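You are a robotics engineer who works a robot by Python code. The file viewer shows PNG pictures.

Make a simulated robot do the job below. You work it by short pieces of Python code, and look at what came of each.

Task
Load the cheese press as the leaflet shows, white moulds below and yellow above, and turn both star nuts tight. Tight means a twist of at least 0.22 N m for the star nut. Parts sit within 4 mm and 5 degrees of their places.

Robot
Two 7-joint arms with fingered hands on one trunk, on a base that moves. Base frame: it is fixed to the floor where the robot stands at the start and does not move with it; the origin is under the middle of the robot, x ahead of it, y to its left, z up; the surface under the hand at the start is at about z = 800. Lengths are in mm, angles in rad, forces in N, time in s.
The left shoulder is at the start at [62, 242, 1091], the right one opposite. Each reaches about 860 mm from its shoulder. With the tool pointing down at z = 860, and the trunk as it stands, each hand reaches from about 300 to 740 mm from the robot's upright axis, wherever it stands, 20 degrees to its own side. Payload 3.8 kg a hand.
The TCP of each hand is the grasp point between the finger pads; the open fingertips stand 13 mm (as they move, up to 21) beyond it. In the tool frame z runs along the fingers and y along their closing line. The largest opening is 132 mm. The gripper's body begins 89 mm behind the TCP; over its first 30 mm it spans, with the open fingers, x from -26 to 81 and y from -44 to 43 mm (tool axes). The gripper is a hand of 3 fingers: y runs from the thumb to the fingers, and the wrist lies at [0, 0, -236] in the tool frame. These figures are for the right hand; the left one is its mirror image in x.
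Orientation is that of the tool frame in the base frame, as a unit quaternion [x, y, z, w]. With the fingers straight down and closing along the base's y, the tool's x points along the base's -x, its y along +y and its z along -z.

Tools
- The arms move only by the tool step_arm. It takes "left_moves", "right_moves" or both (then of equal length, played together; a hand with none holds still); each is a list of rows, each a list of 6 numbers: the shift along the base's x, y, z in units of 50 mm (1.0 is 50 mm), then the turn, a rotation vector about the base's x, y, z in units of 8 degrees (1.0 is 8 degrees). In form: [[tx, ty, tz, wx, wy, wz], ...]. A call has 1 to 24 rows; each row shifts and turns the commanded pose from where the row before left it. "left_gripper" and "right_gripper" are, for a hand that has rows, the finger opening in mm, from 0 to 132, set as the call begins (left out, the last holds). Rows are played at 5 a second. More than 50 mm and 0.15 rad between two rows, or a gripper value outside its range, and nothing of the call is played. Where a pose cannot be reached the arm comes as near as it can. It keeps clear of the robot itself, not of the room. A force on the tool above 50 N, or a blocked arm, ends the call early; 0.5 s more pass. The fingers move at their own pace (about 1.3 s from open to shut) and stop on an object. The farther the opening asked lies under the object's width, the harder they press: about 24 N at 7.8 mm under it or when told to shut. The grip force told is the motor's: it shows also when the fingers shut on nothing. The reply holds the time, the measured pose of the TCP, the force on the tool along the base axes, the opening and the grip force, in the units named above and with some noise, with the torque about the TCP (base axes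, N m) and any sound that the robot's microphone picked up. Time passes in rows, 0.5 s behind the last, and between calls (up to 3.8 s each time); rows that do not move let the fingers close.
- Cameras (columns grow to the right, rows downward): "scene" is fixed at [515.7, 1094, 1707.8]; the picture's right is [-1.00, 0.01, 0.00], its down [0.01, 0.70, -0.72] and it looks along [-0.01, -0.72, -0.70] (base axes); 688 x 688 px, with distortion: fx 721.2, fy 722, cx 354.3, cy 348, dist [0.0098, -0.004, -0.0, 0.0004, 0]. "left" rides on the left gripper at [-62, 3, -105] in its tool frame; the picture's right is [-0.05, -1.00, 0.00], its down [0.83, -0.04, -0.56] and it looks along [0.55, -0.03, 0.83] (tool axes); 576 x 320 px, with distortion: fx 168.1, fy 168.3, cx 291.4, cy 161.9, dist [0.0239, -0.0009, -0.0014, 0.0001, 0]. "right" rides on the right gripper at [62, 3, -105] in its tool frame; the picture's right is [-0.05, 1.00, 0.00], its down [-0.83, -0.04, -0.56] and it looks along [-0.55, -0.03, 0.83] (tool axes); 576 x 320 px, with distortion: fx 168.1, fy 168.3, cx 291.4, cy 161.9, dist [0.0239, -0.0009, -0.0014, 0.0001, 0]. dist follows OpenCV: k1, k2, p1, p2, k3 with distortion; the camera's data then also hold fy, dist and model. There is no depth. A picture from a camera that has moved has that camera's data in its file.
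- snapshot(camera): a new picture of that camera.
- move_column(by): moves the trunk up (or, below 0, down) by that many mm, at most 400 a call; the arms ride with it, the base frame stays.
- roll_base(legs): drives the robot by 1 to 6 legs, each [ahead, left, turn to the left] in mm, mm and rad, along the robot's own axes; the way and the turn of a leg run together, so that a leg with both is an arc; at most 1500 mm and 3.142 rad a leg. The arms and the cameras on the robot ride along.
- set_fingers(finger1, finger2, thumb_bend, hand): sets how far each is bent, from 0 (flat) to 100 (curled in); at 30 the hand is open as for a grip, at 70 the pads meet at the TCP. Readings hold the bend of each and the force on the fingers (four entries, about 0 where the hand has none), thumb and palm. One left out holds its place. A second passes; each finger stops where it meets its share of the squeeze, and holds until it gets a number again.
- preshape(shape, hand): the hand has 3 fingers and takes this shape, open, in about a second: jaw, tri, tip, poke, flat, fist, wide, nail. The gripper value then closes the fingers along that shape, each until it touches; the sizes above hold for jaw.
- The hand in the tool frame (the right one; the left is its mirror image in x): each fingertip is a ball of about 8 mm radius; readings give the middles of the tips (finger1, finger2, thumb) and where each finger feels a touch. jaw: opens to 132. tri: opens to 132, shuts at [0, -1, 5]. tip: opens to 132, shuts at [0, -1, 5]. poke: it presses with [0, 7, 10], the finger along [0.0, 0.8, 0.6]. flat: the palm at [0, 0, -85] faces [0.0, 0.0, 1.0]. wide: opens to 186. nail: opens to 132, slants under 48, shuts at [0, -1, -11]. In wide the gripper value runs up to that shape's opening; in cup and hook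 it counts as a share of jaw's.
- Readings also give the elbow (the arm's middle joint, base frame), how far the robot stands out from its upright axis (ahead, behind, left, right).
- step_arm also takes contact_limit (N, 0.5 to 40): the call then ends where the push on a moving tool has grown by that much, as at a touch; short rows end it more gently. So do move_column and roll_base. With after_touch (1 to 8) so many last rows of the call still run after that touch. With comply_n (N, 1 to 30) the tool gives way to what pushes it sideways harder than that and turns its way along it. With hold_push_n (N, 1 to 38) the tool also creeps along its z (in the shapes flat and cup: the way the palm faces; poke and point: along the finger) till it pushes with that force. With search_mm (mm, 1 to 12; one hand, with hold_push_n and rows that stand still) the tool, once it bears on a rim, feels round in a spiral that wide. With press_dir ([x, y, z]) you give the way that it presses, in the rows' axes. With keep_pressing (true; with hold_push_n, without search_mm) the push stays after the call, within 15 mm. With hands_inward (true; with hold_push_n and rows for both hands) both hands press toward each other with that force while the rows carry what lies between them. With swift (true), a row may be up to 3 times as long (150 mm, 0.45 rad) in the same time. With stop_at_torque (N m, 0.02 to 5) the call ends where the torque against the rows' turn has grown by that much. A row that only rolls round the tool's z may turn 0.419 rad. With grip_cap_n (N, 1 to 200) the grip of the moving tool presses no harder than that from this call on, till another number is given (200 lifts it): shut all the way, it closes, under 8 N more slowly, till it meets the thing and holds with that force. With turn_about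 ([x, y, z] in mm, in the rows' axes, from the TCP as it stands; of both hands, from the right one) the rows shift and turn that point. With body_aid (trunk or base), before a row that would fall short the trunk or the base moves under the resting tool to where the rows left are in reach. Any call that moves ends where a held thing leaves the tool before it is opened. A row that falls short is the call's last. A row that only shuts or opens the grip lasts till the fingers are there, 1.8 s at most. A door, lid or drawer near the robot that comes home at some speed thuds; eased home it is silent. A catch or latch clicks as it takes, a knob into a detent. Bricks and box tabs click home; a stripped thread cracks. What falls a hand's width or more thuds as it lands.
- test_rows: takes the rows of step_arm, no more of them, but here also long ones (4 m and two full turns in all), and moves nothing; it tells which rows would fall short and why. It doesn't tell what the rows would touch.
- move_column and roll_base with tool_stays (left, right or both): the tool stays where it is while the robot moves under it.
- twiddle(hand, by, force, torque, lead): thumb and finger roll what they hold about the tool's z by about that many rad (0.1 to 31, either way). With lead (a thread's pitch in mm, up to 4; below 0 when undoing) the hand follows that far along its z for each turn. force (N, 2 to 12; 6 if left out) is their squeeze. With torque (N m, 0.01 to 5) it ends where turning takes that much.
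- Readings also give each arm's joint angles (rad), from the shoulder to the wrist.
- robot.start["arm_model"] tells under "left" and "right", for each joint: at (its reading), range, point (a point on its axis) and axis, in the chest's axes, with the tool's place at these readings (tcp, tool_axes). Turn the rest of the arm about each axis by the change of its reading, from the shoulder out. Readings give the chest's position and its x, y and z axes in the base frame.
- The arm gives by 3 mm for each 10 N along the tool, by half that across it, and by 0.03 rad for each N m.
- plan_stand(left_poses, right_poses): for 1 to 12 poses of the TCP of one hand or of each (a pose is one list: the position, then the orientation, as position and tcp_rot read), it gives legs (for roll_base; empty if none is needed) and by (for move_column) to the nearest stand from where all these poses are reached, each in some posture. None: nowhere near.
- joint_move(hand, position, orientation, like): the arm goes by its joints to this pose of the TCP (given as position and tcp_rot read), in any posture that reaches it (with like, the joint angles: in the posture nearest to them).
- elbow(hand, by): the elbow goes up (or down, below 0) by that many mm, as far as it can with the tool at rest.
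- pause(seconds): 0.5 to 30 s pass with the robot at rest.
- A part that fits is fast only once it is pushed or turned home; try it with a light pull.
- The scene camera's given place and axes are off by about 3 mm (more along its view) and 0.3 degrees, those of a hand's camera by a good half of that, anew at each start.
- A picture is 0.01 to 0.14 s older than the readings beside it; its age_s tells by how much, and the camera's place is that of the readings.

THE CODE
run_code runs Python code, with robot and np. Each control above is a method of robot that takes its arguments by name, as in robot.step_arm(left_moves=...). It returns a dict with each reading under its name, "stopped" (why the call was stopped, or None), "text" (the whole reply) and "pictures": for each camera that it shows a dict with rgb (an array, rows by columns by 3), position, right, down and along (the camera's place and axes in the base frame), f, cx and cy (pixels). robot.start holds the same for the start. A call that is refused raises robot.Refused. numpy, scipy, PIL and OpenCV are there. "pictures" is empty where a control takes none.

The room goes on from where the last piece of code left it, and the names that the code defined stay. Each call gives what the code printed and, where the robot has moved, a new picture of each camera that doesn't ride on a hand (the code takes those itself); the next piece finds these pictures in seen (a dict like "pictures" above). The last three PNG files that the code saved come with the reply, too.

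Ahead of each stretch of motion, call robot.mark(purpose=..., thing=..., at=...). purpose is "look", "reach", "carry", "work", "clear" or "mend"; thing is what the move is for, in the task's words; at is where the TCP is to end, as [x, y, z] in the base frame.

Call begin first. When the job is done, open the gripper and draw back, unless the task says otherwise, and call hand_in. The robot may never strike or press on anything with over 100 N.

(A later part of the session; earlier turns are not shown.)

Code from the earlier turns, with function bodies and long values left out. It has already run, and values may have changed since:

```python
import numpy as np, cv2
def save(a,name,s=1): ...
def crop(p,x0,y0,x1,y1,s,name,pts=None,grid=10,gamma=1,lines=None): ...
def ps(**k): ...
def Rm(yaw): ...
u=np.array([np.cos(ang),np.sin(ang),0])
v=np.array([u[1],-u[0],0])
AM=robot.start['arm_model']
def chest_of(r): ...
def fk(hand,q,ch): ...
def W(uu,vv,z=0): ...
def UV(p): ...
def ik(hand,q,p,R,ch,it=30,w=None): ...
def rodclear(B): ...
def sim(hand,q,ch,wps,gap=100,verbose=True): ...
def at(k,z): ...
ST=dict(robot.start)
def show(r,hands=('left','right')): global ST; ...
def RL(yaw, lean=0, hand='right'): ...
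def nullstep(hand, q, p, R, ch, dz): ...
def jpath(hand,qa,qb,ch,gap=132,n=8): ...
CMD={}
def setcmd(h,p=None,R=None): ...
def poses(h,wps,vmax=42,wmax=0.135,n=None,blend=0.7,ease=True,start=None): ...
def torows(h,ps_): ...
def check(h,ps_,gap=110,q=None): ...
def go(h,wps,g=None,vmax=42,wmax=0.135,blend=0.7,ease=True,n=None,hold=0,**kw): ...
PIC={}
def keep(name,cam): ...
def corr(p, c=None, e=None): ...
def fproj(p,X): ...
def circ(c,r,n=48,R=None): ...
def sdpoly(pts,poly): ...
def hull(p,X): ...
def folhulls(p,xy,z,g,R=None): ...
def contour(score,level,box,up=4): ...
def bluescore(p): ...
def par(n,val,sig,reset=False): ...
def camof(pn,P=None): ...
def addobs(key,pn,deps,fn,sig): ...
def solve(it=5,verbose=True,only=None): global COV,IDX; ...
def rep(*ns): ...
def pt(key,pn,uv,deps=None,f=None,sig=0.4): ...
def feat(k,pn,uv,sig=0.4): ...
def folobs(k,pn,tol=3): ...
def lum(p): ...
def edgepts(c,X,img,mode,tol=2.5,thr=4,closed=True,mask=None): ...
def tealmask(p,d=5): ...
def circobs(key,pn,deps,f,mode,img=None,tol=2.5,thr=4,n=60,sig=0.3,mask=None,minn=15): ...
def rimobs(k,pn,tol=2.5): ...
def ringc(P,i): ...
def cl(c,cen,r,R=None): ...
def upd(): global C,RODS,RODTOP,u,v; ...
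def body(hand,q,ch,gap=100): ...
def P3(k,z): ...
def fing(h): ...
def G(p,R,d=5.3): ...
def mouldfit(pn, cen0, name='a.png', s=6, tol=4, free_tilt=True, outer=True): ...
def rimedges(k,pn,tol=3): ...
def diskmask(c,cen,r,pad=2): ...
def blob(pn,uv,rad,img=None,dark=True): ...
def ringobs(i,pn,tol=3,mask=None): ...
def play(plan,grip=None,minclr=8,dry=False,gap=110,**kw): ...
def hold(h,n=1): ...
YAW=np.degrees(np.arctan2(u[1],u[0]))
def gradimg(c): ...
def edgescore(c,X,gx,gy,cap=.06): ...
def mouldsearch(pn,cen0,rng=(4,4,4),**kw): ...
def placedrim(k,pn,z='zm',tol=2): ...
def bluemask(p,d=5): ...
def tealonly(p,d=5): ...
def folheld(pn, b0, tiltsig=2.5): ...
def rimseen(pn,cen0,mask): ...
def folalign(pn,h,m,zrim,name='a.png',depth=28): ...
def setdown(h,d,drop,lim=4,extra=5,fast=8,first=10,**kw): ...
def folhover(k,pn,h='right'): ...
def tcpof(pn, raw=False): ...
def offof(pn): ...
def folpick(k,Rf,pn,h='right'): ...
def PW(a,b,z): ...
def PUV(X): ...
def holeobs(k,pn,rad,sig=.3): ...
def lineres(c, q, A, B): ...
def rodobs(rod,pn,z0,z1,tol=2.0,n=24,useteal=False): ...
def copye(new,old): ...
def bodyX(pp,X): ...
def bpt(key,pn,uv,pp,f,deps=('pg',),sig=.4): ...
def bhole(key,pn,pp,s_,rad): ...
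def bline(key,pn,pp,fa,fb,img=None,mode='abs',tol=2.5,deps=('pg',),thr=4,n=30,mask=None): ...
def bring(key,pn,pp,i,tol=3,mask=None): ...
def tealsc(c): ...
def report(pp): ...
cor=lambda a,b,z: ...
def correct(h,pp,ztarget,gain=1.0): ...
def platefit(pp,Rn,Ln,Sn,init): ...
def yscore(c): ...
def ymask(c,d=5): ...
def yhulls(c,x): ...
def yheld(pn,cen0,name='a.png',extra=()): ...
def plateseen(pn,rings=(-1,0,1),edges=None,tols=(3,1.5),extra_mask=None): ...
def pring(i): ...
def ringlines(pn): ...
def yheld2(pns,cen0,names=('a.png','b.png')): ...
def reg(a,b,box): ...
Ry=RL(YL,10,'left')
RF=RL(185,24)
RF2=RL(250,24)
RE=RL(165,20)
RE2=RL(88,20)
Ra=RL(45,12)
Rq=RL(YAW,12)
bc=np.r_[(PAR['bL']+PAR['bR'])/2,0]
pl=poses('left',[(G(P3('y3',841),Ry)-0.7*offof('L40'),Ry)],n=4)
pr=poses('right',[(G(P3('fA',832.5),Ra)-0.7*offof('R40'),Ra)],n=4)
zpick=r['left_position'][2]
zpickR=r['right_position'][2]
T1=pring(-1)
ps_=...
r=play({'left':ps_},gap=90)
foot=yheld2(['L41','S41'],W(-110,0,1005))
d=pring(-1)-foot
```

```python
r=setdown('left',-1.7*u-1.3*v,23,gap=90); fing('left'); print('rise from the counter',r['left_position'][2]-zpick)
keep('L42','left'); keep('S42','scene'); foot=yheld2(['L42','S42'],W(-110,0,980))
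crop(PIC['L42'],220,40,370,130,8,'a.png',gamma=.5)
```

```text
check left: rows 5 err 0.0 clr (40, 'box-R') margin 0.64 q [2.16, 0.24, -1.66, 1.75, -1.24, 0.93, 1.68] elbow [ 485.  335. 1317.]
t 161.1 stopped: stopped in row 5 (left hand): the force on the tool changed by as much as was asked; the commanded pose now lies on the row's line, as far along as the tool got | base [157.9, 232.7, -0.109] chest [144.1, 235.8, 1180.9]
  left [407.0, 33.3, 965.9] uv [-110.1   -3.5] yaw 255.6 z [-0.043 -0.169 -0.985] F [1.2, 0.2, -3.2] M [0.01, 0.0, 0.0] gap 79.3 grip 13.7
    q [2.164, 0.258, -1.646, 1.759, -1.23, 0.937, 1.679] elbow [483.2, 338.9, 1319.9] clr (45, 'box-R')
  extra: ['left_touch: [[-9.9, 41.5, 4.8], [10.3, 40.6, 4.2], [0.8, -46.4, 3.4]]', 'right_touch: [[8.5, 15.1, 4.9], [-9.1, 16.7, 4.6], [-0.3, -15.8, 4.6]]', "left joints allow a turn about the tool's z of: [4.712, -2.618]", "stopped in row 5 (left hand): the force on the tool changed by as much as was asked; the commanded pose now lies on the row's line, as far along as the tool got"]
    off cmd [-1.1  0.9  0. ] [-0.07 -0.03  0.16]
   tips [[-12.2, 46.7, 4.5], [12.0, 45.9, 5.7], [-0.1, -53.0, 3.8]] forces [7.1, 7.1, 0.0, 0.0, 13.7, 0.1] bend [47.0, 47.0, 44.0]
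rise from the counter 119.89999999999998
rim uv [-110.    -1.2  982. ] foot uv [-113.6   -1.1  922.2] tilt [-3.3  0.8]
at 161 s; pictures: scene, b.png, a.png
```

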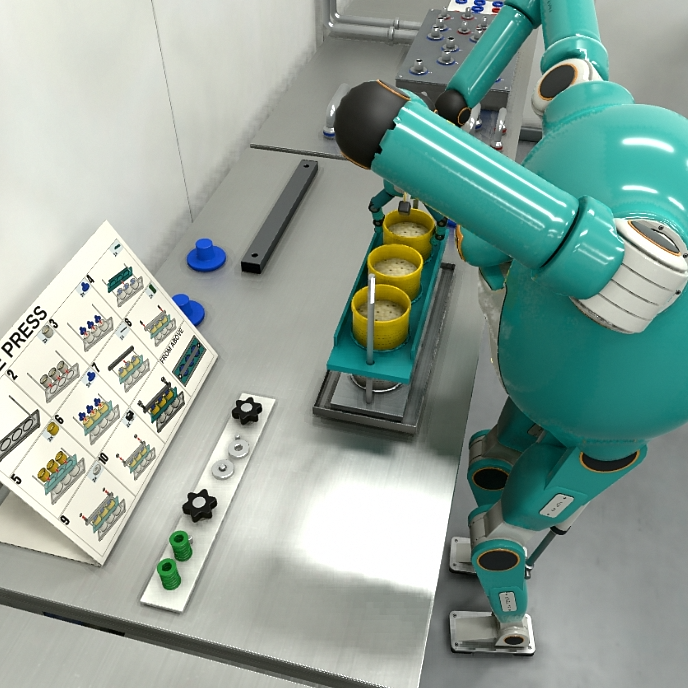

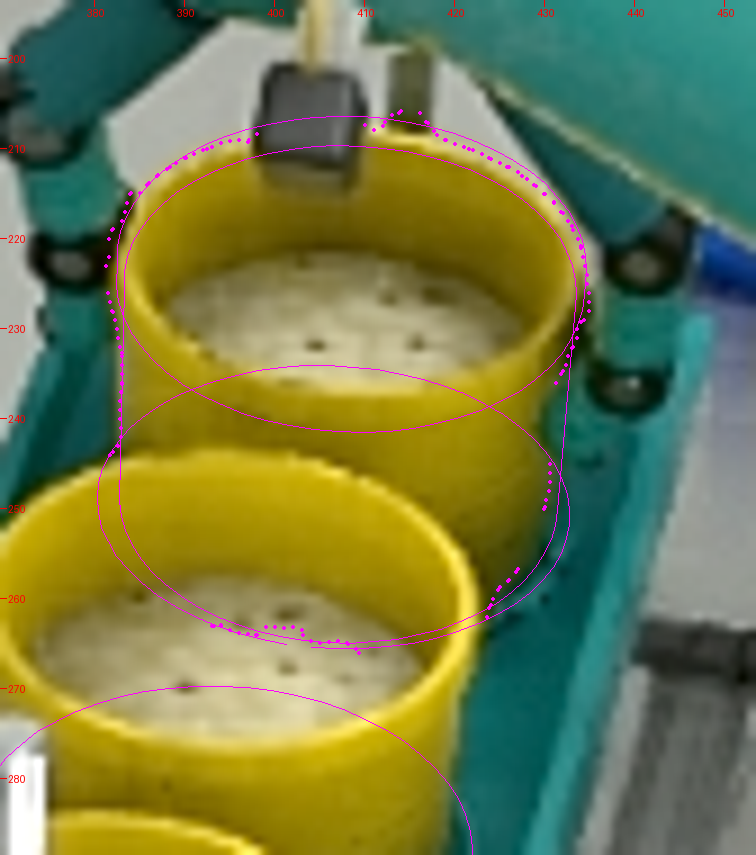

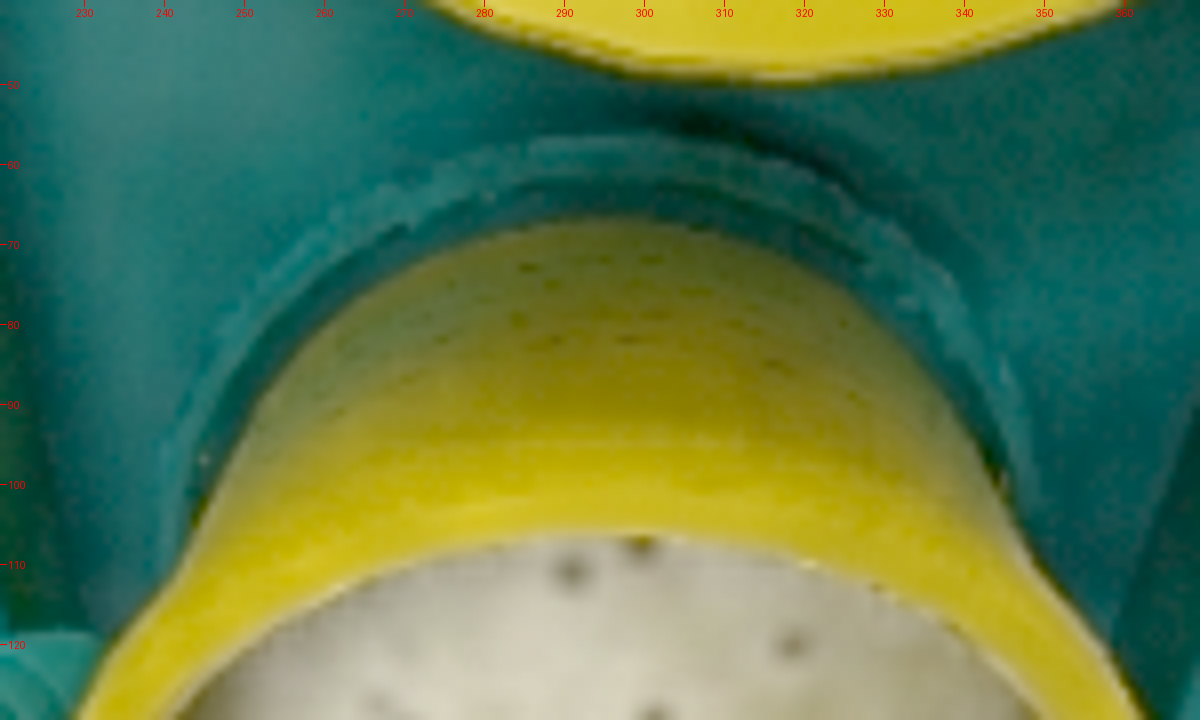

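```python
p=CMD['left'][0]+1.8*u
r=go('left',[(p,None),(p-[0,0,6],None)],vmax=2,ease=False,blend=0,contact_limit=4,gap=90); print('rise',r['left_position'][2]-zpick)
keep('L43','left'); crop(PIC['L43'],220,40,370,130,8,'a.png',gamma=.5)
```

```text
check left: rows 4 err 0.0 clr (42, 'box-R') margin 0.65 q [2.16, 0.25, -1.66, 1.75, -1.24, 0.93, 1.68] elbow [ 486.  337. 1318.]
t 162.3 stopped: stopped in row 4 (left hand): the force on the tool changed by as much as was asked; the commanded pose now lies on the row's line, as far along as the tool got | base [157.9, 232.7, -0.109] chest [144.0, 235.8, 1180.9]
  left [408.6, 35.0, 965.6] uv [-108.    -2.3] yaw 255.6 z [-0.043 -0.169 -0.985] F [0.1, -0.5, -2.5] M [0.06, 0.06, 0.01] gap 79.2 grip 14.1
    q [2.162, 0.26, -1.648, 1.761, -1.232, 0.937, 1.677] elbow [484.8, 341.4, 1323.7] clr (45, 'box-R')
  extra: ['left_touch: [[-10.1, 40.7, 4.5], [10.1, 41.3, 4.3], [0.7, -47.6, 4.6]]', 'right_touch: [[8.9, 15.1, 4.1], [-9.3, 16.8, 3.6], [-0.6, -14.8, 4.0]]', "left joints allow a turn about the tool's z of: [4.712, -2.618]", "stopped in row 4 (left hand): the force on the tool changed by as much as was asked; the commanded pose now lies on the row's line, as far along as the tool got"]
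    off cmd [0.1 0.8 0. ] [-0.07 -0.03  0.16]
rise 119.60000000000002
at 162 s; pictures: scene, a.png
```

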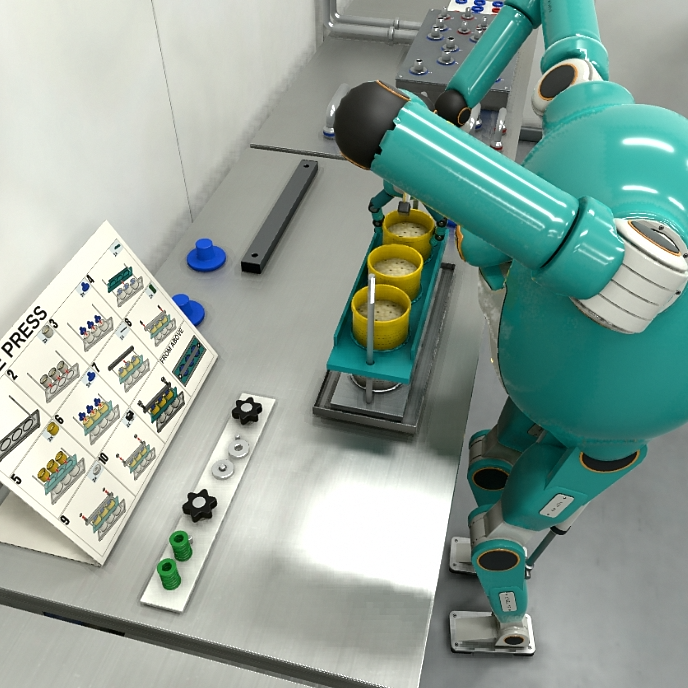

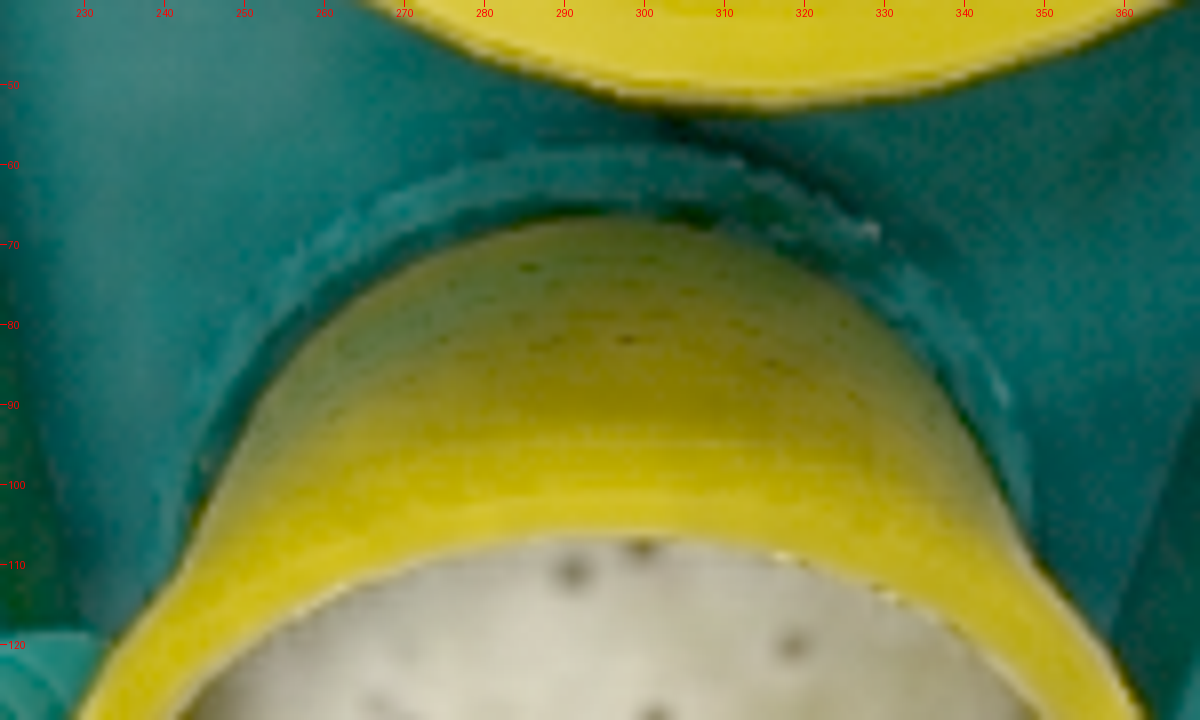

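```python
pl=hold('left')+poses('left',[(CMD['left'][0]+[0,0,55],None),(W(-100,130,1045),None),(W(60,185,1070),RL(250,5,'left')),(W(230,170,1100),RL(243,0,'left')),(W(315,105,1100),RL(243,0,'left'))],blend=0.7)
T1=pring(-1)
pr=hold('right',5)+poses('right',[(G(P3('fA',905),Ra),Ra),(W(-310,135,1035),RL(60,12)),(W(-125,150,1065),Rq),(G(np.r_[T1[:2],1052],Rq),Rq),(G(np.r_[T1[:2],1025],Rq),Rq)],blend=0.6,vmax=44)
n=max(len(pl),len(pr)); print(len(pl),len(pr),[int(np.linalg.norm(pl[min(i,len(pl)-1)][0]-pr[min(i,len(pr)-1)][0])) for i in range(n)])
robot.mark(purpose='carry',thing='blue follower',at=G(np.r_[T1[:2],988],Rq).tolist())
r=play({'left':pl,'right':pr},grip={'left':112},gap=100); fing('right')
keep('R44','right'); keep('L44','left'); keep('S44','scene')
d,x=folalign('R44','right',T1[:2],980.5)
save(PIC['L44']['rgb'],'l.png',2)
```

```text
18 23 [340, 350, 366, 382, 401, 414, 428, 439, 446, 454, 463, 474, 486, 491, 487, 478, 465, 448, 436, 434, 436, 439, 442]
  check left: rows 23 err 0.0 clr (43, 'box-R') margin 0.48 q [2.05, 1.28, -1.61, 1.8, -1.15, 1.53, 0.53] elbow [ 436.  654. 1338.]
  check right: rows 23 err 0.0 clr (46, 'finger-R') margin 0.08 q [1.68, 1.08, -1.15, 2.4, 1.87, -1.76, 1.84] elbow [ 398. -217. 1258.]
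t 168.4 stopped: None | base [157.9, 232.7, -0.109] chest [142.3, 235.2, 1179.7]
  left [618.0, 419.4, 1100.8] uv [316.6 103.9] yaw 243.1 z [ 0.003 -0.001 -1.   ] F [0.1, -0.2, 0.5] M [0.0, -0.01, 0.0] gap 112.1 grip 0.0
    q [2.04, 1.285, -1.607, 1.798, -1.147, 1.531, 0.525] elbow [432.6, 653.9, 1333.8] clr (129, 'finger-L')
  right [409.0, 34.2, 1031.3] uv [-108.7   -1.8] yaw 75.5 z [-0.05  -0.202 -0.978] F [1.1, 0.1, -1.0] M [0.01, 0.0, 0.03] gap 27.4 grip 13.6
    q [1.806, 1.107, -1.292, 2.396, 1.901, -1.662, 1.813] elbow [388.8, -215.8, 1286.9] clr (45, 'finger-R')
  extra: ['right_touch: [[8.6, 15.4, 5.2], [-8.0, 16.7, 3.5], [0.3, -15.4, 3.2]]', "left joints allow a turn about the tool's z of: [3.491, -2.793]", "right joints allow a turn about the tool's z of: [1.222, -4.887]"]
    off cmd [-0.6  1.8  0.8] [-0.04 -0.16  0.09]
    off cmd [-0.8  0.3  1.1] [-0.04 -0.13  0.08]
   tips [[12.0, 20.1, 4.6], [-11.9, 21.7, 5.7], [0.3, -22.1, 4.2]] forces [5.3, 7.4, 0.0, 0.0, 11.6, 0.0] bend [63.0, 62.0, 62.0]
follower [409.7  33.  997.5] uv [-1.097e+02 -8.000e-01  9.975e+02] tilt [-0.4 -0. ]
rim [410.2  34.1] uv [-1.085e+02 -6.000e-01  9.805e+02]
shift [0.5 1.1 0. ] u,v 1.2 0.2
at 168 s; pictures: scene, a.png, l.png
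```

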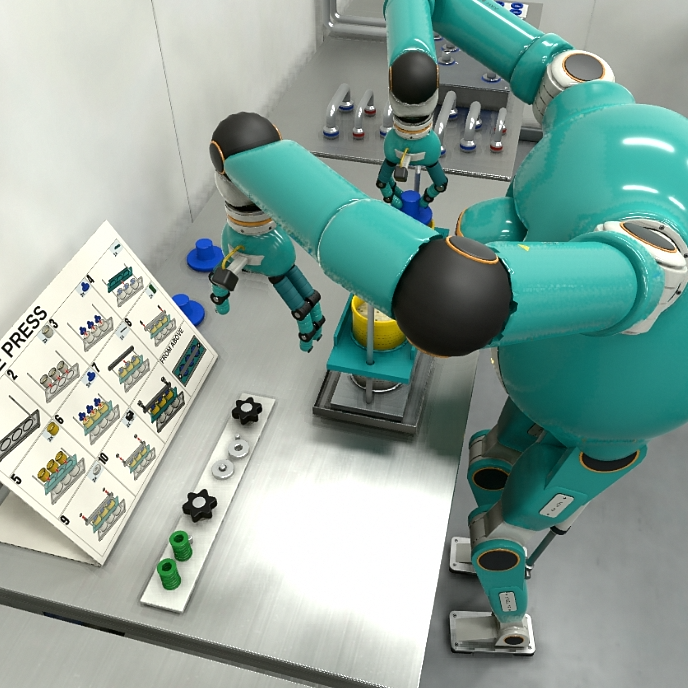

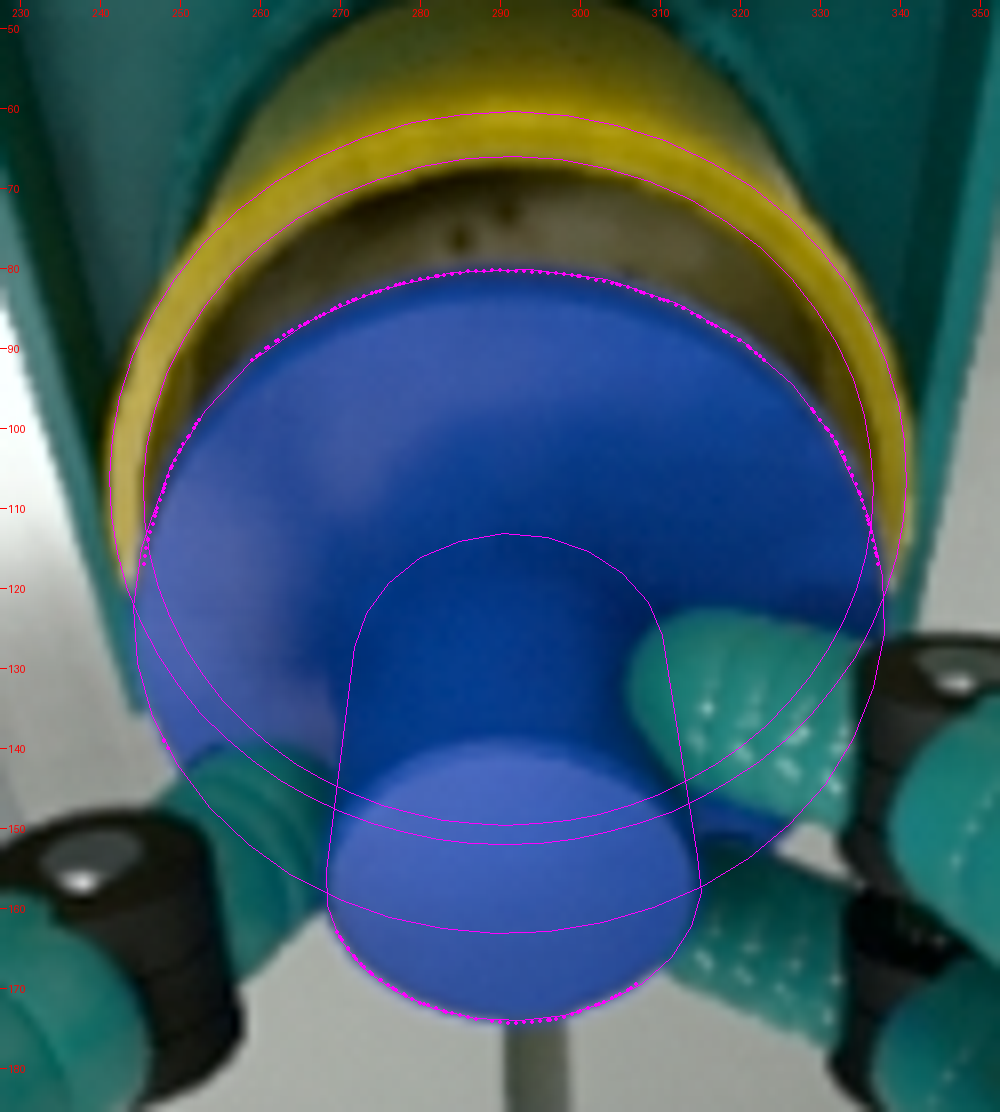

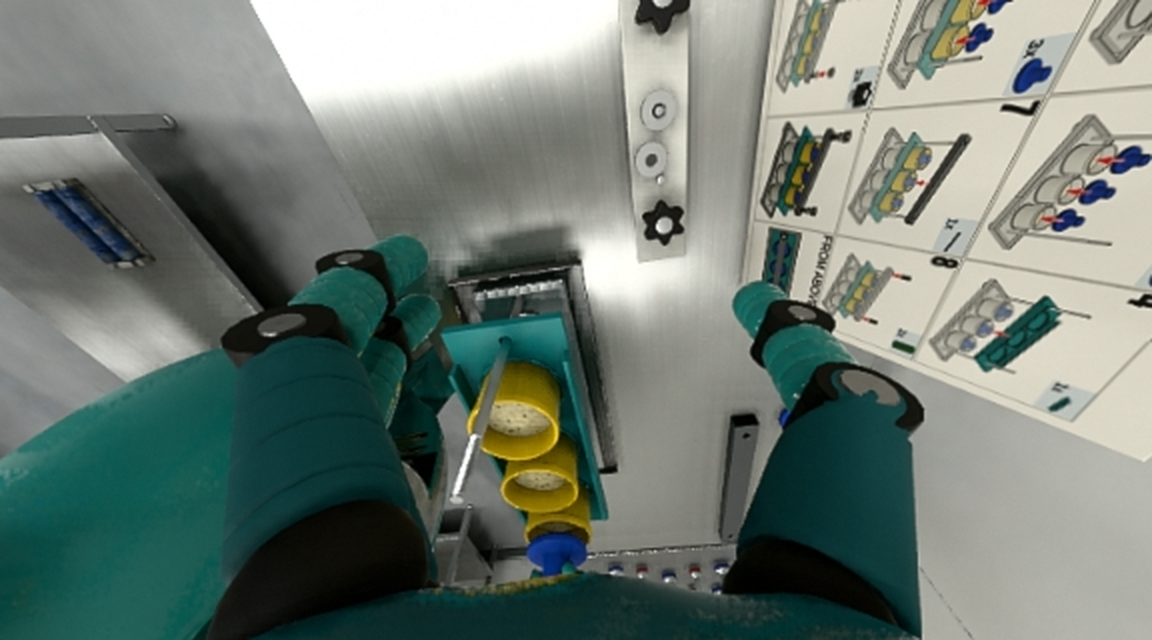

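```python
r=setdown('right',0.9*u+0.2*v,38,lim=3,first=7,gap=50); fing('right'); print('rise',r['right_position'][2]-zpickR)
save(keep('R45','right')['rgb'],'r.png',2)
ch=chest_of(ST)
for dz in(0,60,100):
    q=nullstep('right',ST['right_joint angles'],CMD['right'][0],CMD['right'][1].as_matrix(),ch,dz); print(dz,q.round(2))
    sim('right',q,ch,[('up',CMD['right'][0]+[0,0,45],Rq),('via',W(-95,150,1040),RL(105,15)),('via',W(0,320,960),RL(165,22)),('hF',G(P3('fF',885),RF),RF),('gF',G(P3('fF',832),RF),RF)],gap=60)
```

```text
check right: rows 7 err 0.0 clr (50, 'finger-R') margin 0.10 q [1.72, 1.07, -1.36, 2.41, 1.76, -1.61, 1.84] elbow [ 399. -213. 1261.]
t 170.8 stopped: stopped in row 7 (right hand): the force on the tool changed by as much as was asked; the commanded pose now lies on the row's line, as far along as the tool got | base [157.9, 232.7, -0.109] chest [142.5, 235.3, 1179.6]
  right [410.3, 35.7, 994.0] uv [-106.9   -0.9] yaw 75.6 z [-0.054 -0.2   -0.978] F [-0.3, -1.0, -0.4] M [0.04, 0.03, 0.02] gap 27.7 grip 13.7
    q [1.73, 1.073, -1.347, 2.409, 1.78, -1.623, 1.838] elbow [399.4, -213.0, 1264.8] clr (47, 'finger-R')
  extra: ['right_touch: [[8.3, 15.0, 5.2], [-9.2, 16.8, 4.3], [-0.1, -16.9, 3.8]]', "right joints allow a turn about the tool's z of: [1.222, -4.887]", "stopped in row 7 (right hand): the force on the tool changed by as much as was asked; the commanded pose now lies on the row's line, as far along as the tool got"]
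    off cmd [0. 1. 0.] [0.06 0.11 0.12]
   tips [[12.0, 20.1, 4.6], [-11.5, 21.6, 4.2], [0.3, -22.1, 4.2]] forces [5.9, 7.8, 0.1, 0.0, 12.2, 0.1] bend [63.0, 62.0, 62.0]
rise 155.60000000000002
0 [ 1.73  1.07 -1.35  2.41  1.78 -1.62  1.84]
up       err   0.0 clr (53, 'finger-R') q [1.82, 1.11, -1.28, 2.38, 1.92, -1.68, 1.8] elbow [ 388. -214. 1291.]
via      err   0.0 clr (52, 'finger-R') q [1.76, 1.03, -1.31, 1.95, 1.65, -1.75, 0.92] elbow [ 408. -198. 1271.]
via      err   0.0 clr (73, 'upper-R') q [1.66, 0.74, -1.41, 1.42, 1.3, -1.31, -0.33] elbow [ 457. -133. 1213.]
hF       err   0.0 clr (21, 'upper-R') q [1.55, 0.53, -1.4, 0.95, 1.34, -1.04, -0.94] elbow [ 473.  -81. 1159.]
gF       err   0.0 clr (-3, 'upper-R') q [1.48, 0.46, -1.42, 0.86, 1.32, -0.95, -0.97] elbow [ 471.  -68. 1129.]
60 [ 2.    1.09 -1.65  2.41  1.82 -1.42  1.79]
up       err   0.0 clr (53, 'finger-R') q [2.08, 1.14, -1.58, 2.39, 1.96, -1.48, 1.73] elbow [ 369. -202. 1347.]
via      err   0.0 clr (52, 'finger-R') q [1.98, 1.05, -1.6, 1.96, 1.75, -1.56, 0.9] elbow [ 397. -187. 1322.]
via      err   0.0 clr (92, 'upper-R') q [1.79, 0.75, -1.63, 1.42, 1.43, -1.17, -0.3] elbow [ 456. -124. 1249.]
hF       err   0.0 clr (35, 'upper-R') q [1.63, 0.53, -1.58, 0.95, 1.49, -0.95, -0.93] elbow [ 475.  -77. 1180.]
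gF       err   0.0 clr (10, 'upper-R') q [1.55, 0.47, -1.6, 0.86, 1.47, -0.88, -0.95] elbow [ 475.  -64. 1147.]
100 [ 2.18  1.07 -1.86  2.41  1.86 -1.27  1.75]
up       err   0.0 clr (53, 'finger-R') q [2.27, 1.12, -1.8, 2.38, 2.0, -1.35, 1.67] elbow [ 355. -186. 1383.]
via      err   0.0 clr (52, 'finger-R') q [2.14, 1.03, -1.8, 1.95, 1.82, -1.43, 0.87] elbow [ 389. -172. 1355.]
via      err   0.0 clr (105, 'upper-R') q [1.88, 0.73, -1.77, 1.42, 1.52, -1.08, -0.29] elbow [ 455. -114. 1272.]
hF       err   0.0 clr (44, 'upper-R') q [1.68, 0.53, -1.7, 0.95, 1.6, -0.89, -0.92] elbow [ 477.  -72. 1193.]
gF       err   0.0 clr (18, 'upper-R') q [1.6, 0.46, -1.72, 0.86, 1.57, -0.82, -0.94] elbow [ 477.  -59. 1159.]
at 171 s; pictures: scene, r.png
```

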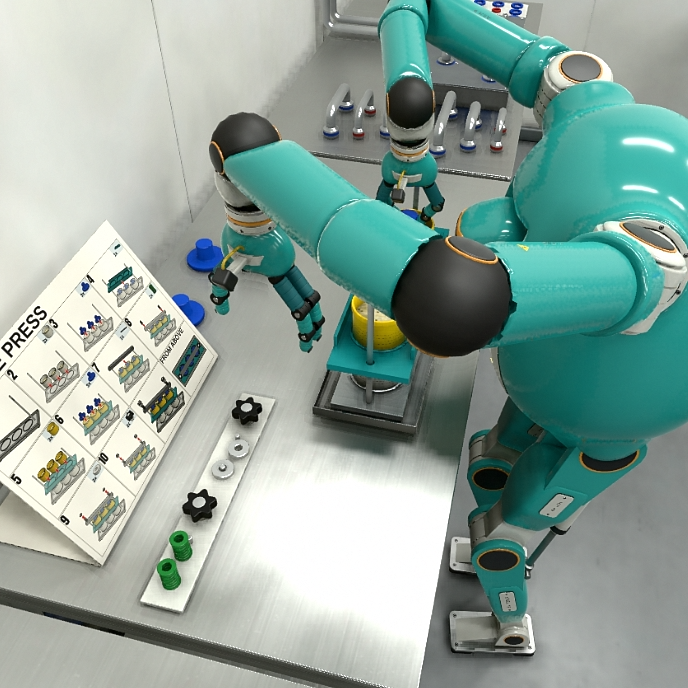

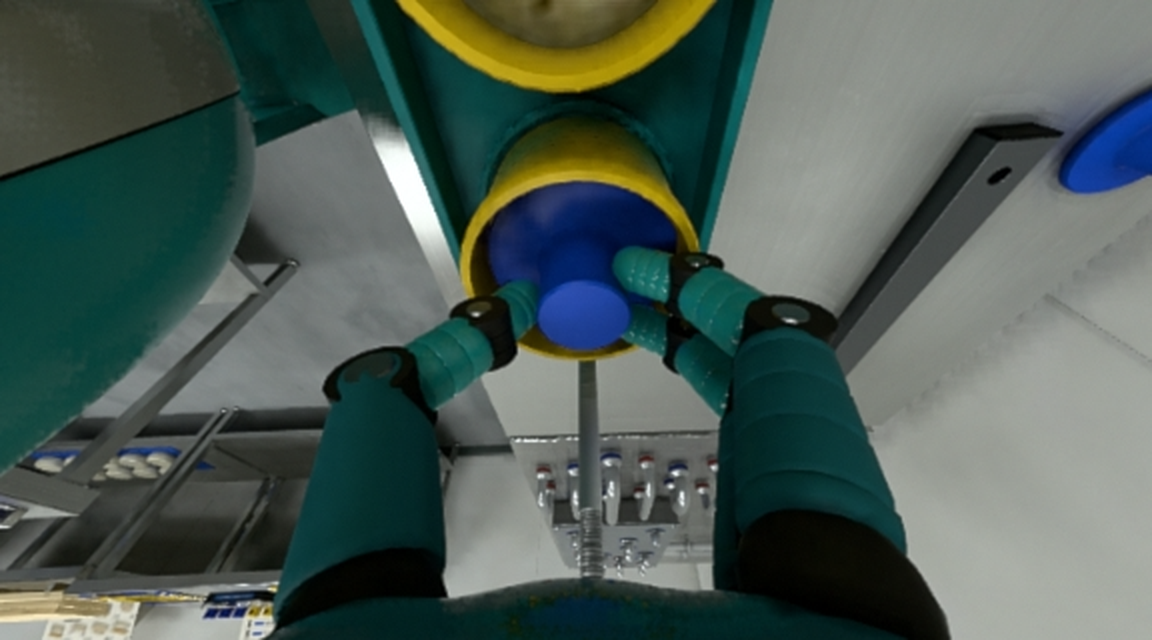

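```python
keep('S46','scene'); keep('L46','left'); keep('R46','right')
crop(PIC['S46'],0,0,688,688,2,'a.png',grid=50); crop(PIC['L46'],0,0,576,320,2,'b.png',grid=50); crop(PIC['R46'],0,0,576,320,2,'c.png',grid=50)
print(CMD['right'][0], CMD['left'][0], ST['right_contact_force'], ST['right_joint angles'], ST['right_elbow'])
```

```text
[410.25324907  34.74108367 994.        ] [ 618.62729069  417.56278819 1100.        ] [-0.3, -1.0, -0.4] [1.73, 1.073, -1.347, 2.409, 1.78, -1.623, 1.838] [399.4, -213.0, 1264.8]
at 171 s; pictures: a.png, b.png, c.png
```

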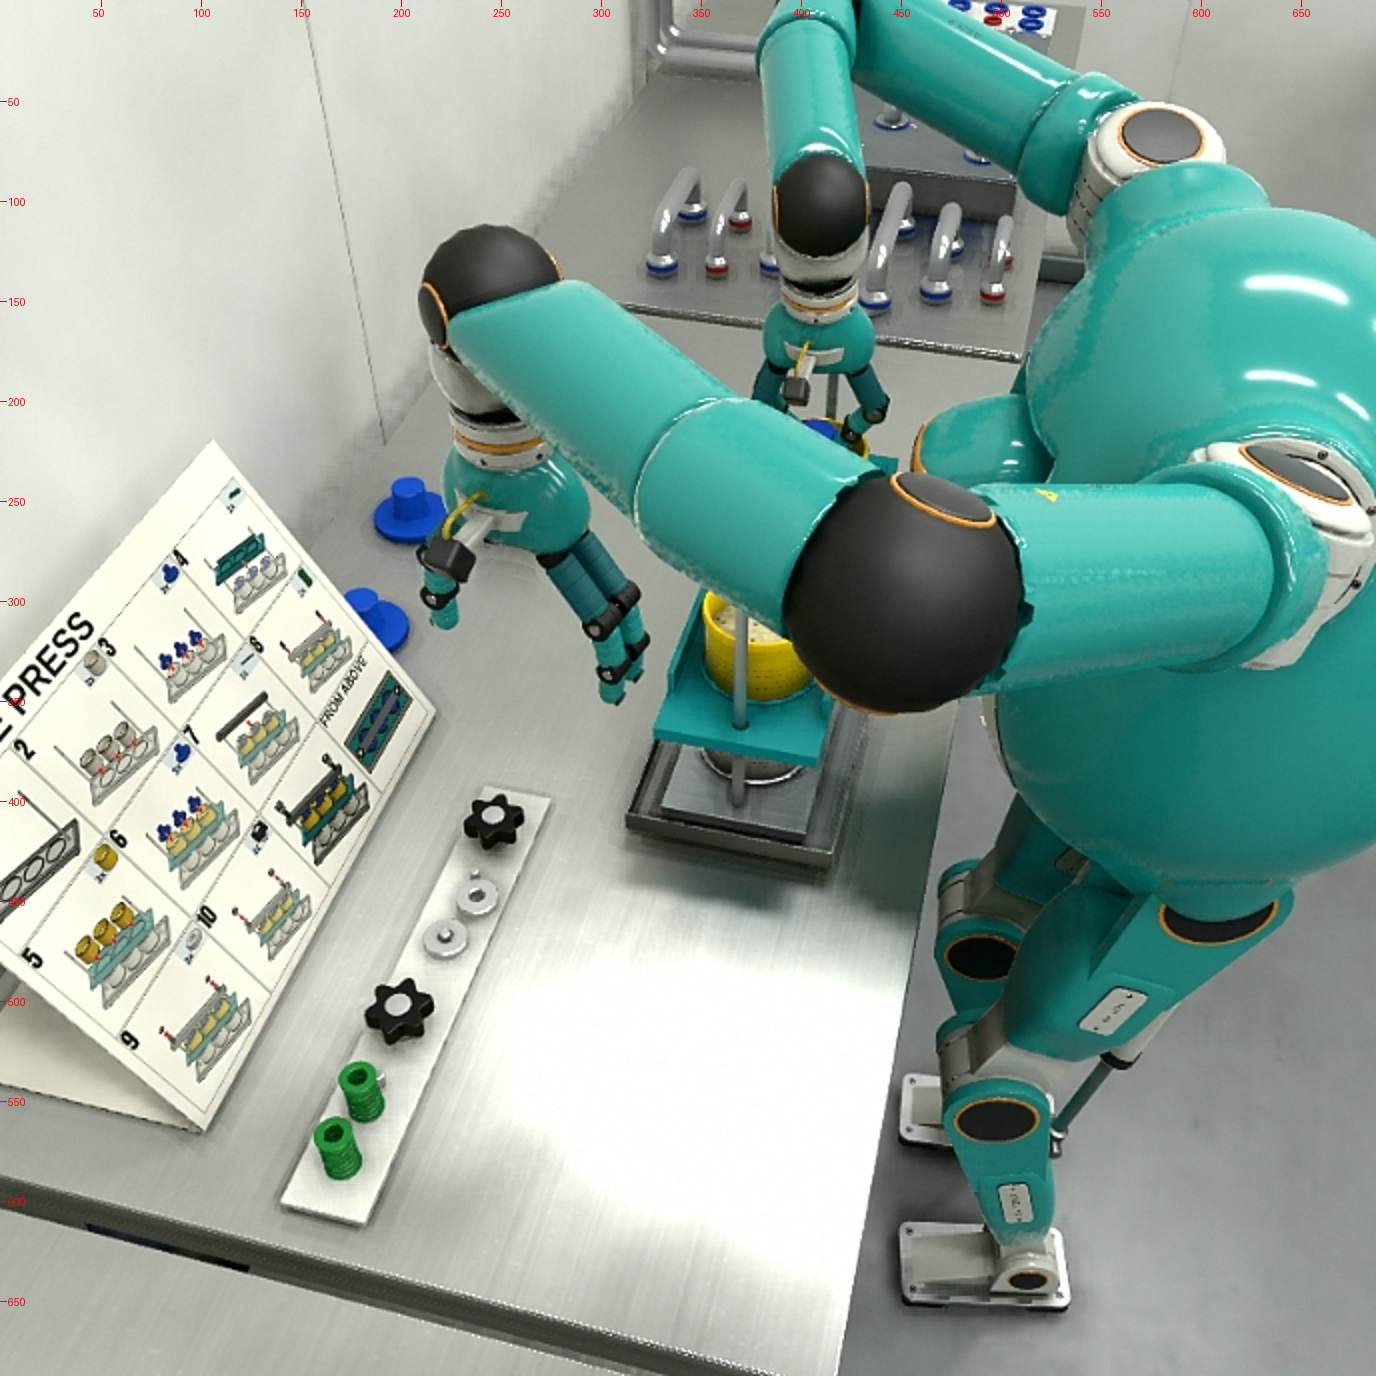

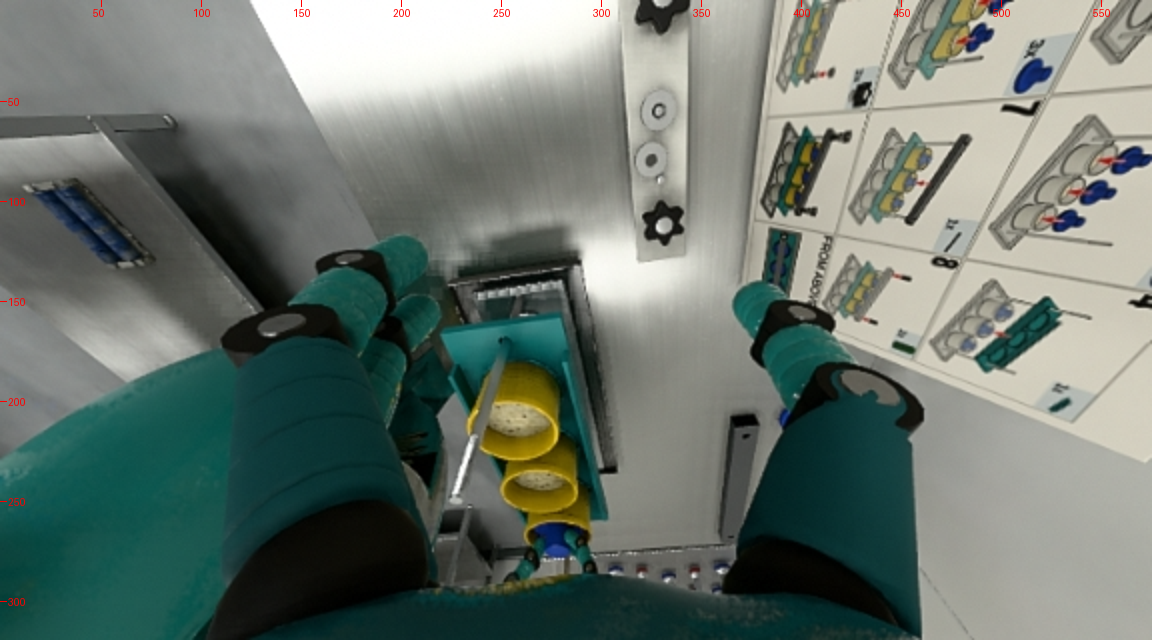

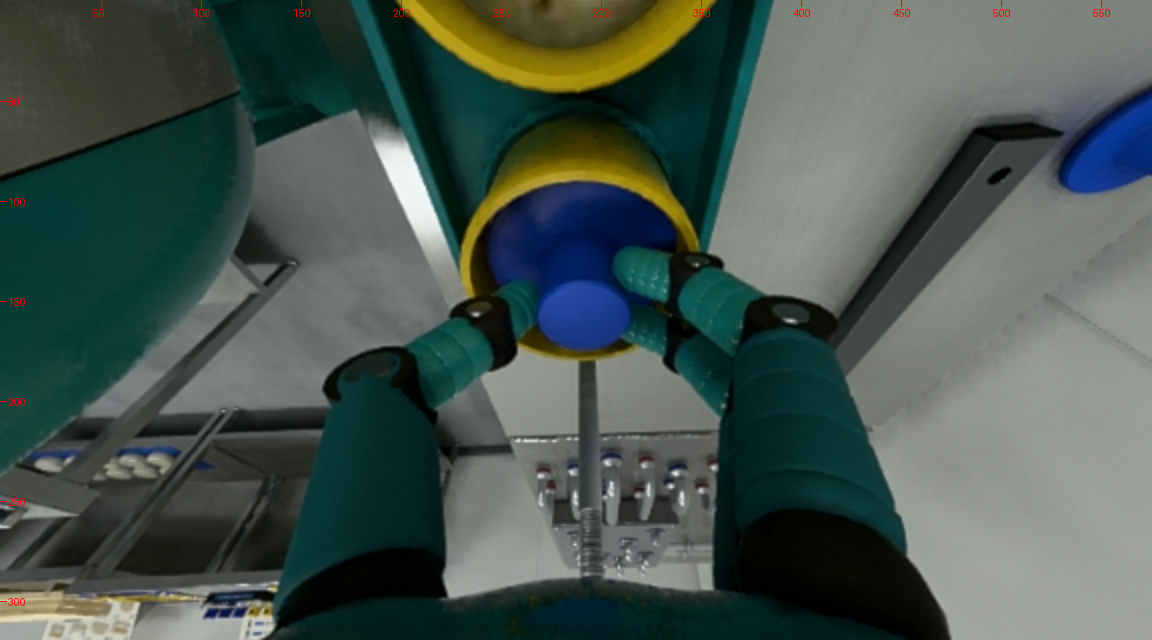

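```python
ch=chest_of(ST); q0=np.array(ST['right_joint angles'])
pU=CMD['right'][0]+[0,0,45]
for dz in (80,120,160):
    print('== elbow',dz)
    q=sim('right',q0,ch,[('up',pU,Rq)],50,verbose=False)
    q=nullstep('right',q,pU,Rq.as_matrix(),ch,dz); print(q.round(2),fk('right',q,ch)[2][3].round())
    q=sim('right',q,ch,[('v1',W(-95,150,1040),RL(105,15)),('v2',W(0,320,960),RL(165,22)),('hovF',G(P3('fF',885),RF),RF),('gF',G(P3('fF',832.5),RF),RF),('upF',G(P3('fF',900),RF),RF),
      ('v3',W(70,170,1060),RL(225,24)),('hov3',G(np.r_[pring(1)[:2],1050],RF2),RF2),('set3',G(np.r_[pring(1)[:2],988],RF2),RF2),('up3',G(np.r_[pring(1)[:2],1040],RF2),RF2),
      ('v4',W(30,170,1040),RL(215,22)),('hovE',G(P3('fE',885),RE),RE),('gE',G(P3('fE',832.5),RE),RE),('v5',W(-30,170,1060),RL(120,20)),('hov2',G(np.r_[pring(0)[:2],1050],RE2),RE2),('set2',G(np.r_[pring(0)[:2],988],RE2),RE2),
      ('up2',G(np.r_[pring(0)[:2],1040],RE2),RE2),('v6',W(-130,160,1030),RL(80,10)),('hovB',np.r_[bc[:2],880],Rm(YAW)),('gB',np.r_[bc[:2],818],Rm(YAW)),('v7',W(-100,150,1120),Rm(YAW)),('over',W(0,0,1125),Rm(YAW)),('down',W(0,0,1015),Rm(YAW))],70)
print(AM['right']['range'])
```

```text
== elbow 80
[ 2.2   1.13 -1.72  2.38  1.99 -1.4   1.69] [ 360. -193. 1370.]
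v1       err   0.0 clr (51, 'finger-R') q [2.08, 1.04, -1.73, 1.95, 1.79, -1.48, 0.88] elbow [ 392. -178. 1343.]
v2       err   0.0 clr (100, 'upper-R') q [1.85, 0.74, -1.72, 1.42, 1.49, -1.11, -0.29] elbow [ 456. -118. 1263.]
hovF     err   0.0 clr (41, 'upper-R') q [1.67, 0.53, -1.66, 0.95, 1.56, -0.91, -0.92] elbow [ 476.  -74. 1189.]
gF       err   0.0 clr (15, 'upper-R') q [1.58, 0.46, -1.68, 0.86, 1.53, -0.84, -0.94] elbow [ 476.  -61. 1155.]
upF      err   0.0 clr (26, 'upper-R') q [1.69, 0.55, -1.65, 0.97, 1.57, -0.93, -0.92] elbow [ 476.  -76. 1197.]
v3       err   0.0 clr (62, 'upper-R') q [1.94, 0.96, -1.51, 1.89, 1.71, -1.04, -1.11] elbow [ 416. -168. 1311.]
hov3     err   0.0 clr (42, 'finger-L') q [2.0, 0.88, -1.43, 2.25, 1.7, -0.98, -1.07] elbow [ 425. -140. 1325.]
set3     err   0.0 clr (52, 'finger-L') q [1.91, 0.82, -1.53, 2.28, 1.48, -0.91, -0.97] elbow [ 441. -134. 1292.]
up3      err   0.0 clr (52, 'finger-L') q [1.99, 0.87, -1.45, 2.26, 1.67, -0.96, -1.05] elbow [ 427. -139. 1322.]
v4       err   0.0 clr (47, 'finger-L') q [1.94, 1.03, -1.57, 1.98, 1.64, -1.05, -0.91] elbow [ 402. -187. 1312.]
hovE     err   0.0 clr (71, 'upper-R') q [1.62, 0.78, -1.69, 0.97, 1.63, -0.97, -0.84] elbow [ 449. -151. 1198.]
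gE       err   0.0 clr (47, 'upper-R') q [1.54, 0.71, -1.7, 0.88, 1.61, -0.9, -0.86] elbow [ 453. -139. 1165.]
v5       err   0.0 clr (64, 'upper-R') q [2.12, 0.84, -1.69, 1.82, 1.75, -1.52, 0.71] elbow [ 421. -121. 1351.]
hov2     err   0.0 clr (68, 'cam-L') q [2.26, 0.67, -1.64, 2.08, 2.07, -1.51, 1.63] elbow [ 422.  -57. 1384.]
set2     err   0.0 clr (54, 'cam-L') q [2.17, 0.6, -1.72, 2.1, 1.94, -1.4, 1.71] elbow [ 443.  -43. 1353.]
up2      err   0.0 clr (54, 'cam-L') q [2.25, 0.66, -1.65, 2.08, 2.05, -1.49, 1.64] elbow [ 425.  -55. 1380.]
v6       err   0.0 clr (76, 'cam-L') q [2.05, 1.13, -1.77, 1.88, 1.87, -1.45, 1.13] elbow [ 375. -204. 1334.]
hovB     err   0.0 clr (110, 'finger-R') q [1.56, 1.14, -1.78, 1.05, 1.96, -1.19, 0.29] elbow [ 378. -243. 1217.]
gB       err   0.0 clr (110, 'upper-R') q [1.46, 1.06, -1.78, 0.96, 1.96, -1.1, 0.26] elbow [ 389. -233. 1180.]
v7       err   0.0 clr (115, 'finger-R') q [2.17, 1.2, -1.67, 1.82, 2.08, -1.5, 1.14] elbow [ 349. -210. 1362.]
over     err   0.0 clr (112, 'finger-R') q [2.34, 1.01, -1.57, 2.14, 2.22, -1.35, 1.65] elbow [ 364. -147. 1408.]
down     err   0.0 clr (93, 'cam-L') q [2.19, 0.91, -1.72, 2.27, 1.93, -1.13, 1.8] elbow [ 403. -134. 1369.]
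== elbow 120
[ 2.41  1.09 -1.96  2.38  2.04 -1.24  1.62] [ 343. -169. 1411.]
v1       err   0.0 clr (51, 'finger-R') q [2.25, 1.0, -1.95, 1.95, 1.88, -1.33, 0.84] elbow [ 382. -158. 1379.]
v2       err   0.0 clr (114, 'upper-R') q [1.95, 0.72, -1.88, 1.42, 1.6, -1.01, -0.29] elbow [ 454. -104. 1288.]
hovF     err   0.0 clr (50, 'upper-R') q [1.72, 0.52, -1.79, 0.95, 1.67, -0.85, -0.93] elbow [ 478.  -67. 1203.]
gF       err   0.0 clr (23, 'upper-R') q [1.63, 0.46, -1.8, 0.86, 1.65, -0.78, -0.95] elbow [ 479.  -55. 1167.]
upF      err   0.0 clr (35, 'upper-R') q [1.74, 0.54, -1.78, 0.97, 1.68, -0.87, -0.93] elbow [ 477.  -70. 1212.]
v3       err   0.0 clr (73, 'upper-R') q [2.05, 0.96, -1.64, 1.89, 1.78, -0.95, -1.13] elbow [ 409. -160. 1335.]
hov3     err   0.0 clr (42, 'finger-L') q [2.12, 0.89, -1.55, 2.25, 1.75, -0.87, -1.09] elbow [ 413. -133. 1354.]
set3     err   0.0 clr (52, 'finger-L') q [2.03, 0.82, -1.66, 2.28, 1.5, -0.79, -0.96] elbow [ 434. -122. 1324.]
up3      err   0.0 clr (52, 'finger-L') q [2.11, 0.88, -1.58, 2.26, 1.71, -0.85, -1.07] elbow [ 416. -131. 1352.]
v4       err   0.0 clr (47, 'finger-L') q [2.06, 1.03, -1.72, 1.98, 1.7, -0.95, -0.92] elbow [ 395. -176. 1339.]
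hovE     err   0.0 clr (76, 'upper-R') q [1.68, 0.77, -1.84, 0.97, 1.75, -0.91, -0.85] elbow [ 452. -144. 1212.]
gE       err   0.0 clr (51, 'upper-R') q [1.59, 0.7, -1.85, 0.88, 1.73, -0.84, -0.87] elbow [ 457. -133. 1178.]
v5       err   0.0 clr (70, 'upper-R') q [2.28, 0.81, -1.89, 1.82, 1.85, -1.37, 0.67] elbow [ 407. -101. 1386.]
hov2     err   0.0 clr (68, 'cam-L') q [2.44, 0.64, -1.82, 2.07, 2.18, -1.34, 1.53] elbow [ 394.  -34. 1424.]
set2     err   0.0 clr (54, 'cam-L') q [2.35, 0.55, -1.9, 2.1, 2.06, -1.22, 1.62] elbow [ 419.  -15. 1397.]
up2      err   0.0 clr (54, 'cam-L') q [2.43, 0.63, -1.84, 2.08, 2.16, -1.32, 1.54] elbow [ 398.  -31. 1421.]
v6       err   0.0 clr (76, 'cam-L') q [2.23, 1.09, -2.02, 1.88, 1.97, -1.31, 1.08] elbow [ 369. -183. 1371.]
hovB     err   0.0 clr (110, 'finger-R') q [1.67, 1.12, -1.99, 1.05, 2.11, -1.11, 0.25] elbow [ 386. -233. 1234.]
gB       err   0.0 clr (110, 'upper-R') q [1.54, 1.03, -1.98, 0.96, 2.12, -1.03, 0.22] elbow [ 398. -224. 1195.]
v7       err   0.0 clr (115, 'finger-R') q [2.35, 1.17, -1.93, 1.82, 2.18, -1.38, 1.06] elbow [ 336. -192. 1396.]
over     err   0.0 clr (112, 'finger-R') q [2.54, 0.99, -1.81, 2.14, 2.32, -1.22, 1.53] elbow [ 335. -129. 1445.]
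down     err   0.0 clr (93, 'cam-L') q [2.4, 0.86, -1.96, 2.27, 2.05, -0.94, 1.7] elbow [ 381. -104. 1416.]
== elbow 160
[ 2.61  1.   -2.2   2.37  2.13 -1.07  1.51] [ 323. -134. 1451.]
v1       err   0.0 clr (51, 'finger-R') q [2.4, 0.93, -2.16, 1.95, 1.98, -1.19, 0.79] elbow [ 372. -130. 1412.]
v2       err   0.0 clr (121, 'finger-R') q [2.04, 0.68, -2.03, 1.41, 1.71, -0.91, -0.3] elbow [ 453.  -88. 1309.]
hovF     err   0.0 clr (59, 'upper-R') q [1.77, 0.51, -1.9, 0.95, 1.78, -0.79, -0.94] elbow [ 479.  -60. 1214.]
gF       err   0.0 clr (31, 'upper-R') q [1.68, 0.44, -1.92, 0.86, 1.76, -0.73, -0.96] elbow [ 480.  -48. 1177.]
upF      err   0.0 clr (43, 'upper-R') q [1.79, 0.53, -1.9, 0.97, 1.79, -0.81, -0.94] elbow [ 477.  -62. 1224.]
v3       err   0.0 clr (81, 'upper-R') q [2.14, 0.95, -1.77, 1.89, 1.84, -0.86, -1.15] elbow [ 402. -150. 1356.]
hov3     err   0.0 clr (42, 'finger-L') q [2.22, 0.89, -1.67, 2.25, 1.8, -0.77, -1.11] elbow [ 402. -124. 1378.]
set3     err   0.0 clr (52, 'finger-L') q [2.14, 0.8, -1.78, 2.28, 1.53, -0.68, -0.95] elbow [ 425. -109. 1353.]
up3      err   0.0 clr (52, 'finger-L') q [2.22, 0.87, -1.7, 2.26, 1.76, -0.74, -1.09] elbow [ 405. -121. 1377.]
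v4       err   0.0 clr (47, 'finger-L') q [2.17, 1.01, -1.86, 1.98, 1.76, -0.85, -0.94] elbow [ 389. -164. 1362.]
hovE     err   0.0 clr (80, 'upper-R') q [1.74, 0.75, -1.97, 0.97, 1.86, -0.85, -0.87] elbow [ 455. -136. 1224.]
gE       err   0.0 clr (55, 'upper-R') q [1.64, 0.69, -1.97, 0.88, 1.85, -0.79, -0.88] elbow [ 460. -126. 1188.]
v5       err   0.0 clr (74, 'upper-R') q [2.41, 0.76, -2.08, 1.82, 1.97, -1.22, 0.62] elbow [ 392.  -75. 1416.]
hov2     err   0.0 clr (68, 'cam-L') q [2.6, 0.59, -2.0, 2.07, 2.3, -1.2, 1.41] elbow [ 364.   -5. 1457.]
set2     err   0.0 clr (54, 'cam-L') q [2.52, 0.48, -2.06, 2.1, 2.2, -1.05, 1.5] elbow [ 390.   21. 1431.]
up2      err   0.0 clr (54, 'cam-L') q [2.59, 0.57, -2.01, 2.08, 2.29, -1.17, 1.42] elbow [ 3.680e+02 -1.000e+00  1.453e+03]
v6       err   0.0 clr (76, 'cam-L') q [2.39, 1.0, -2.26, 1.87, 2.1, -1.16, 1.0] elbow [ 363. -153. 1405.]
hovB     err   0.0 clr (110, 'finger-R') q [1.75, 1.08, -2.18, 1.05, 2.25, -1.05, 0.2] elbow [ 393. -222. 1248.]
gB       err   0.0 clr (109, 'upper-R') q [1.61, 1.0, -2.16, 0.95, 2.27, -0.97, 0.17] elbow [ 406. -215. 1206.]
v7       err   0.0 clr (115, 'finger-R') q [2.52, 1.1, -2.17, 1.81, 2.29, -1.27, 0.97] elbow [ 325. -169. 1427.]
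over     err   0.0 clr (112, 'finger-R') q [2.72, 0.93, -2.03, 2.14, 2.45, -1.1, 1.4] elbow [ 306. -103. 1477.]
down     err   0.0 clr (93, 'cam-L') q [2.59, 0.76, -2.16, 2.26, 2.22, -0.76, 1.55] elbow [ 356.  -65. 1454.]
[[-1.15192, 2.96706], [-0.40143, 2.56563], [-2.56563, 2.56563], [0.03491, 2.51327], [-2.86234, 2.86234], [-2.00713, 2.00713], [-3.00197, 3.00197]]
at 171 s; pictures: none, as the robot has not moved
```

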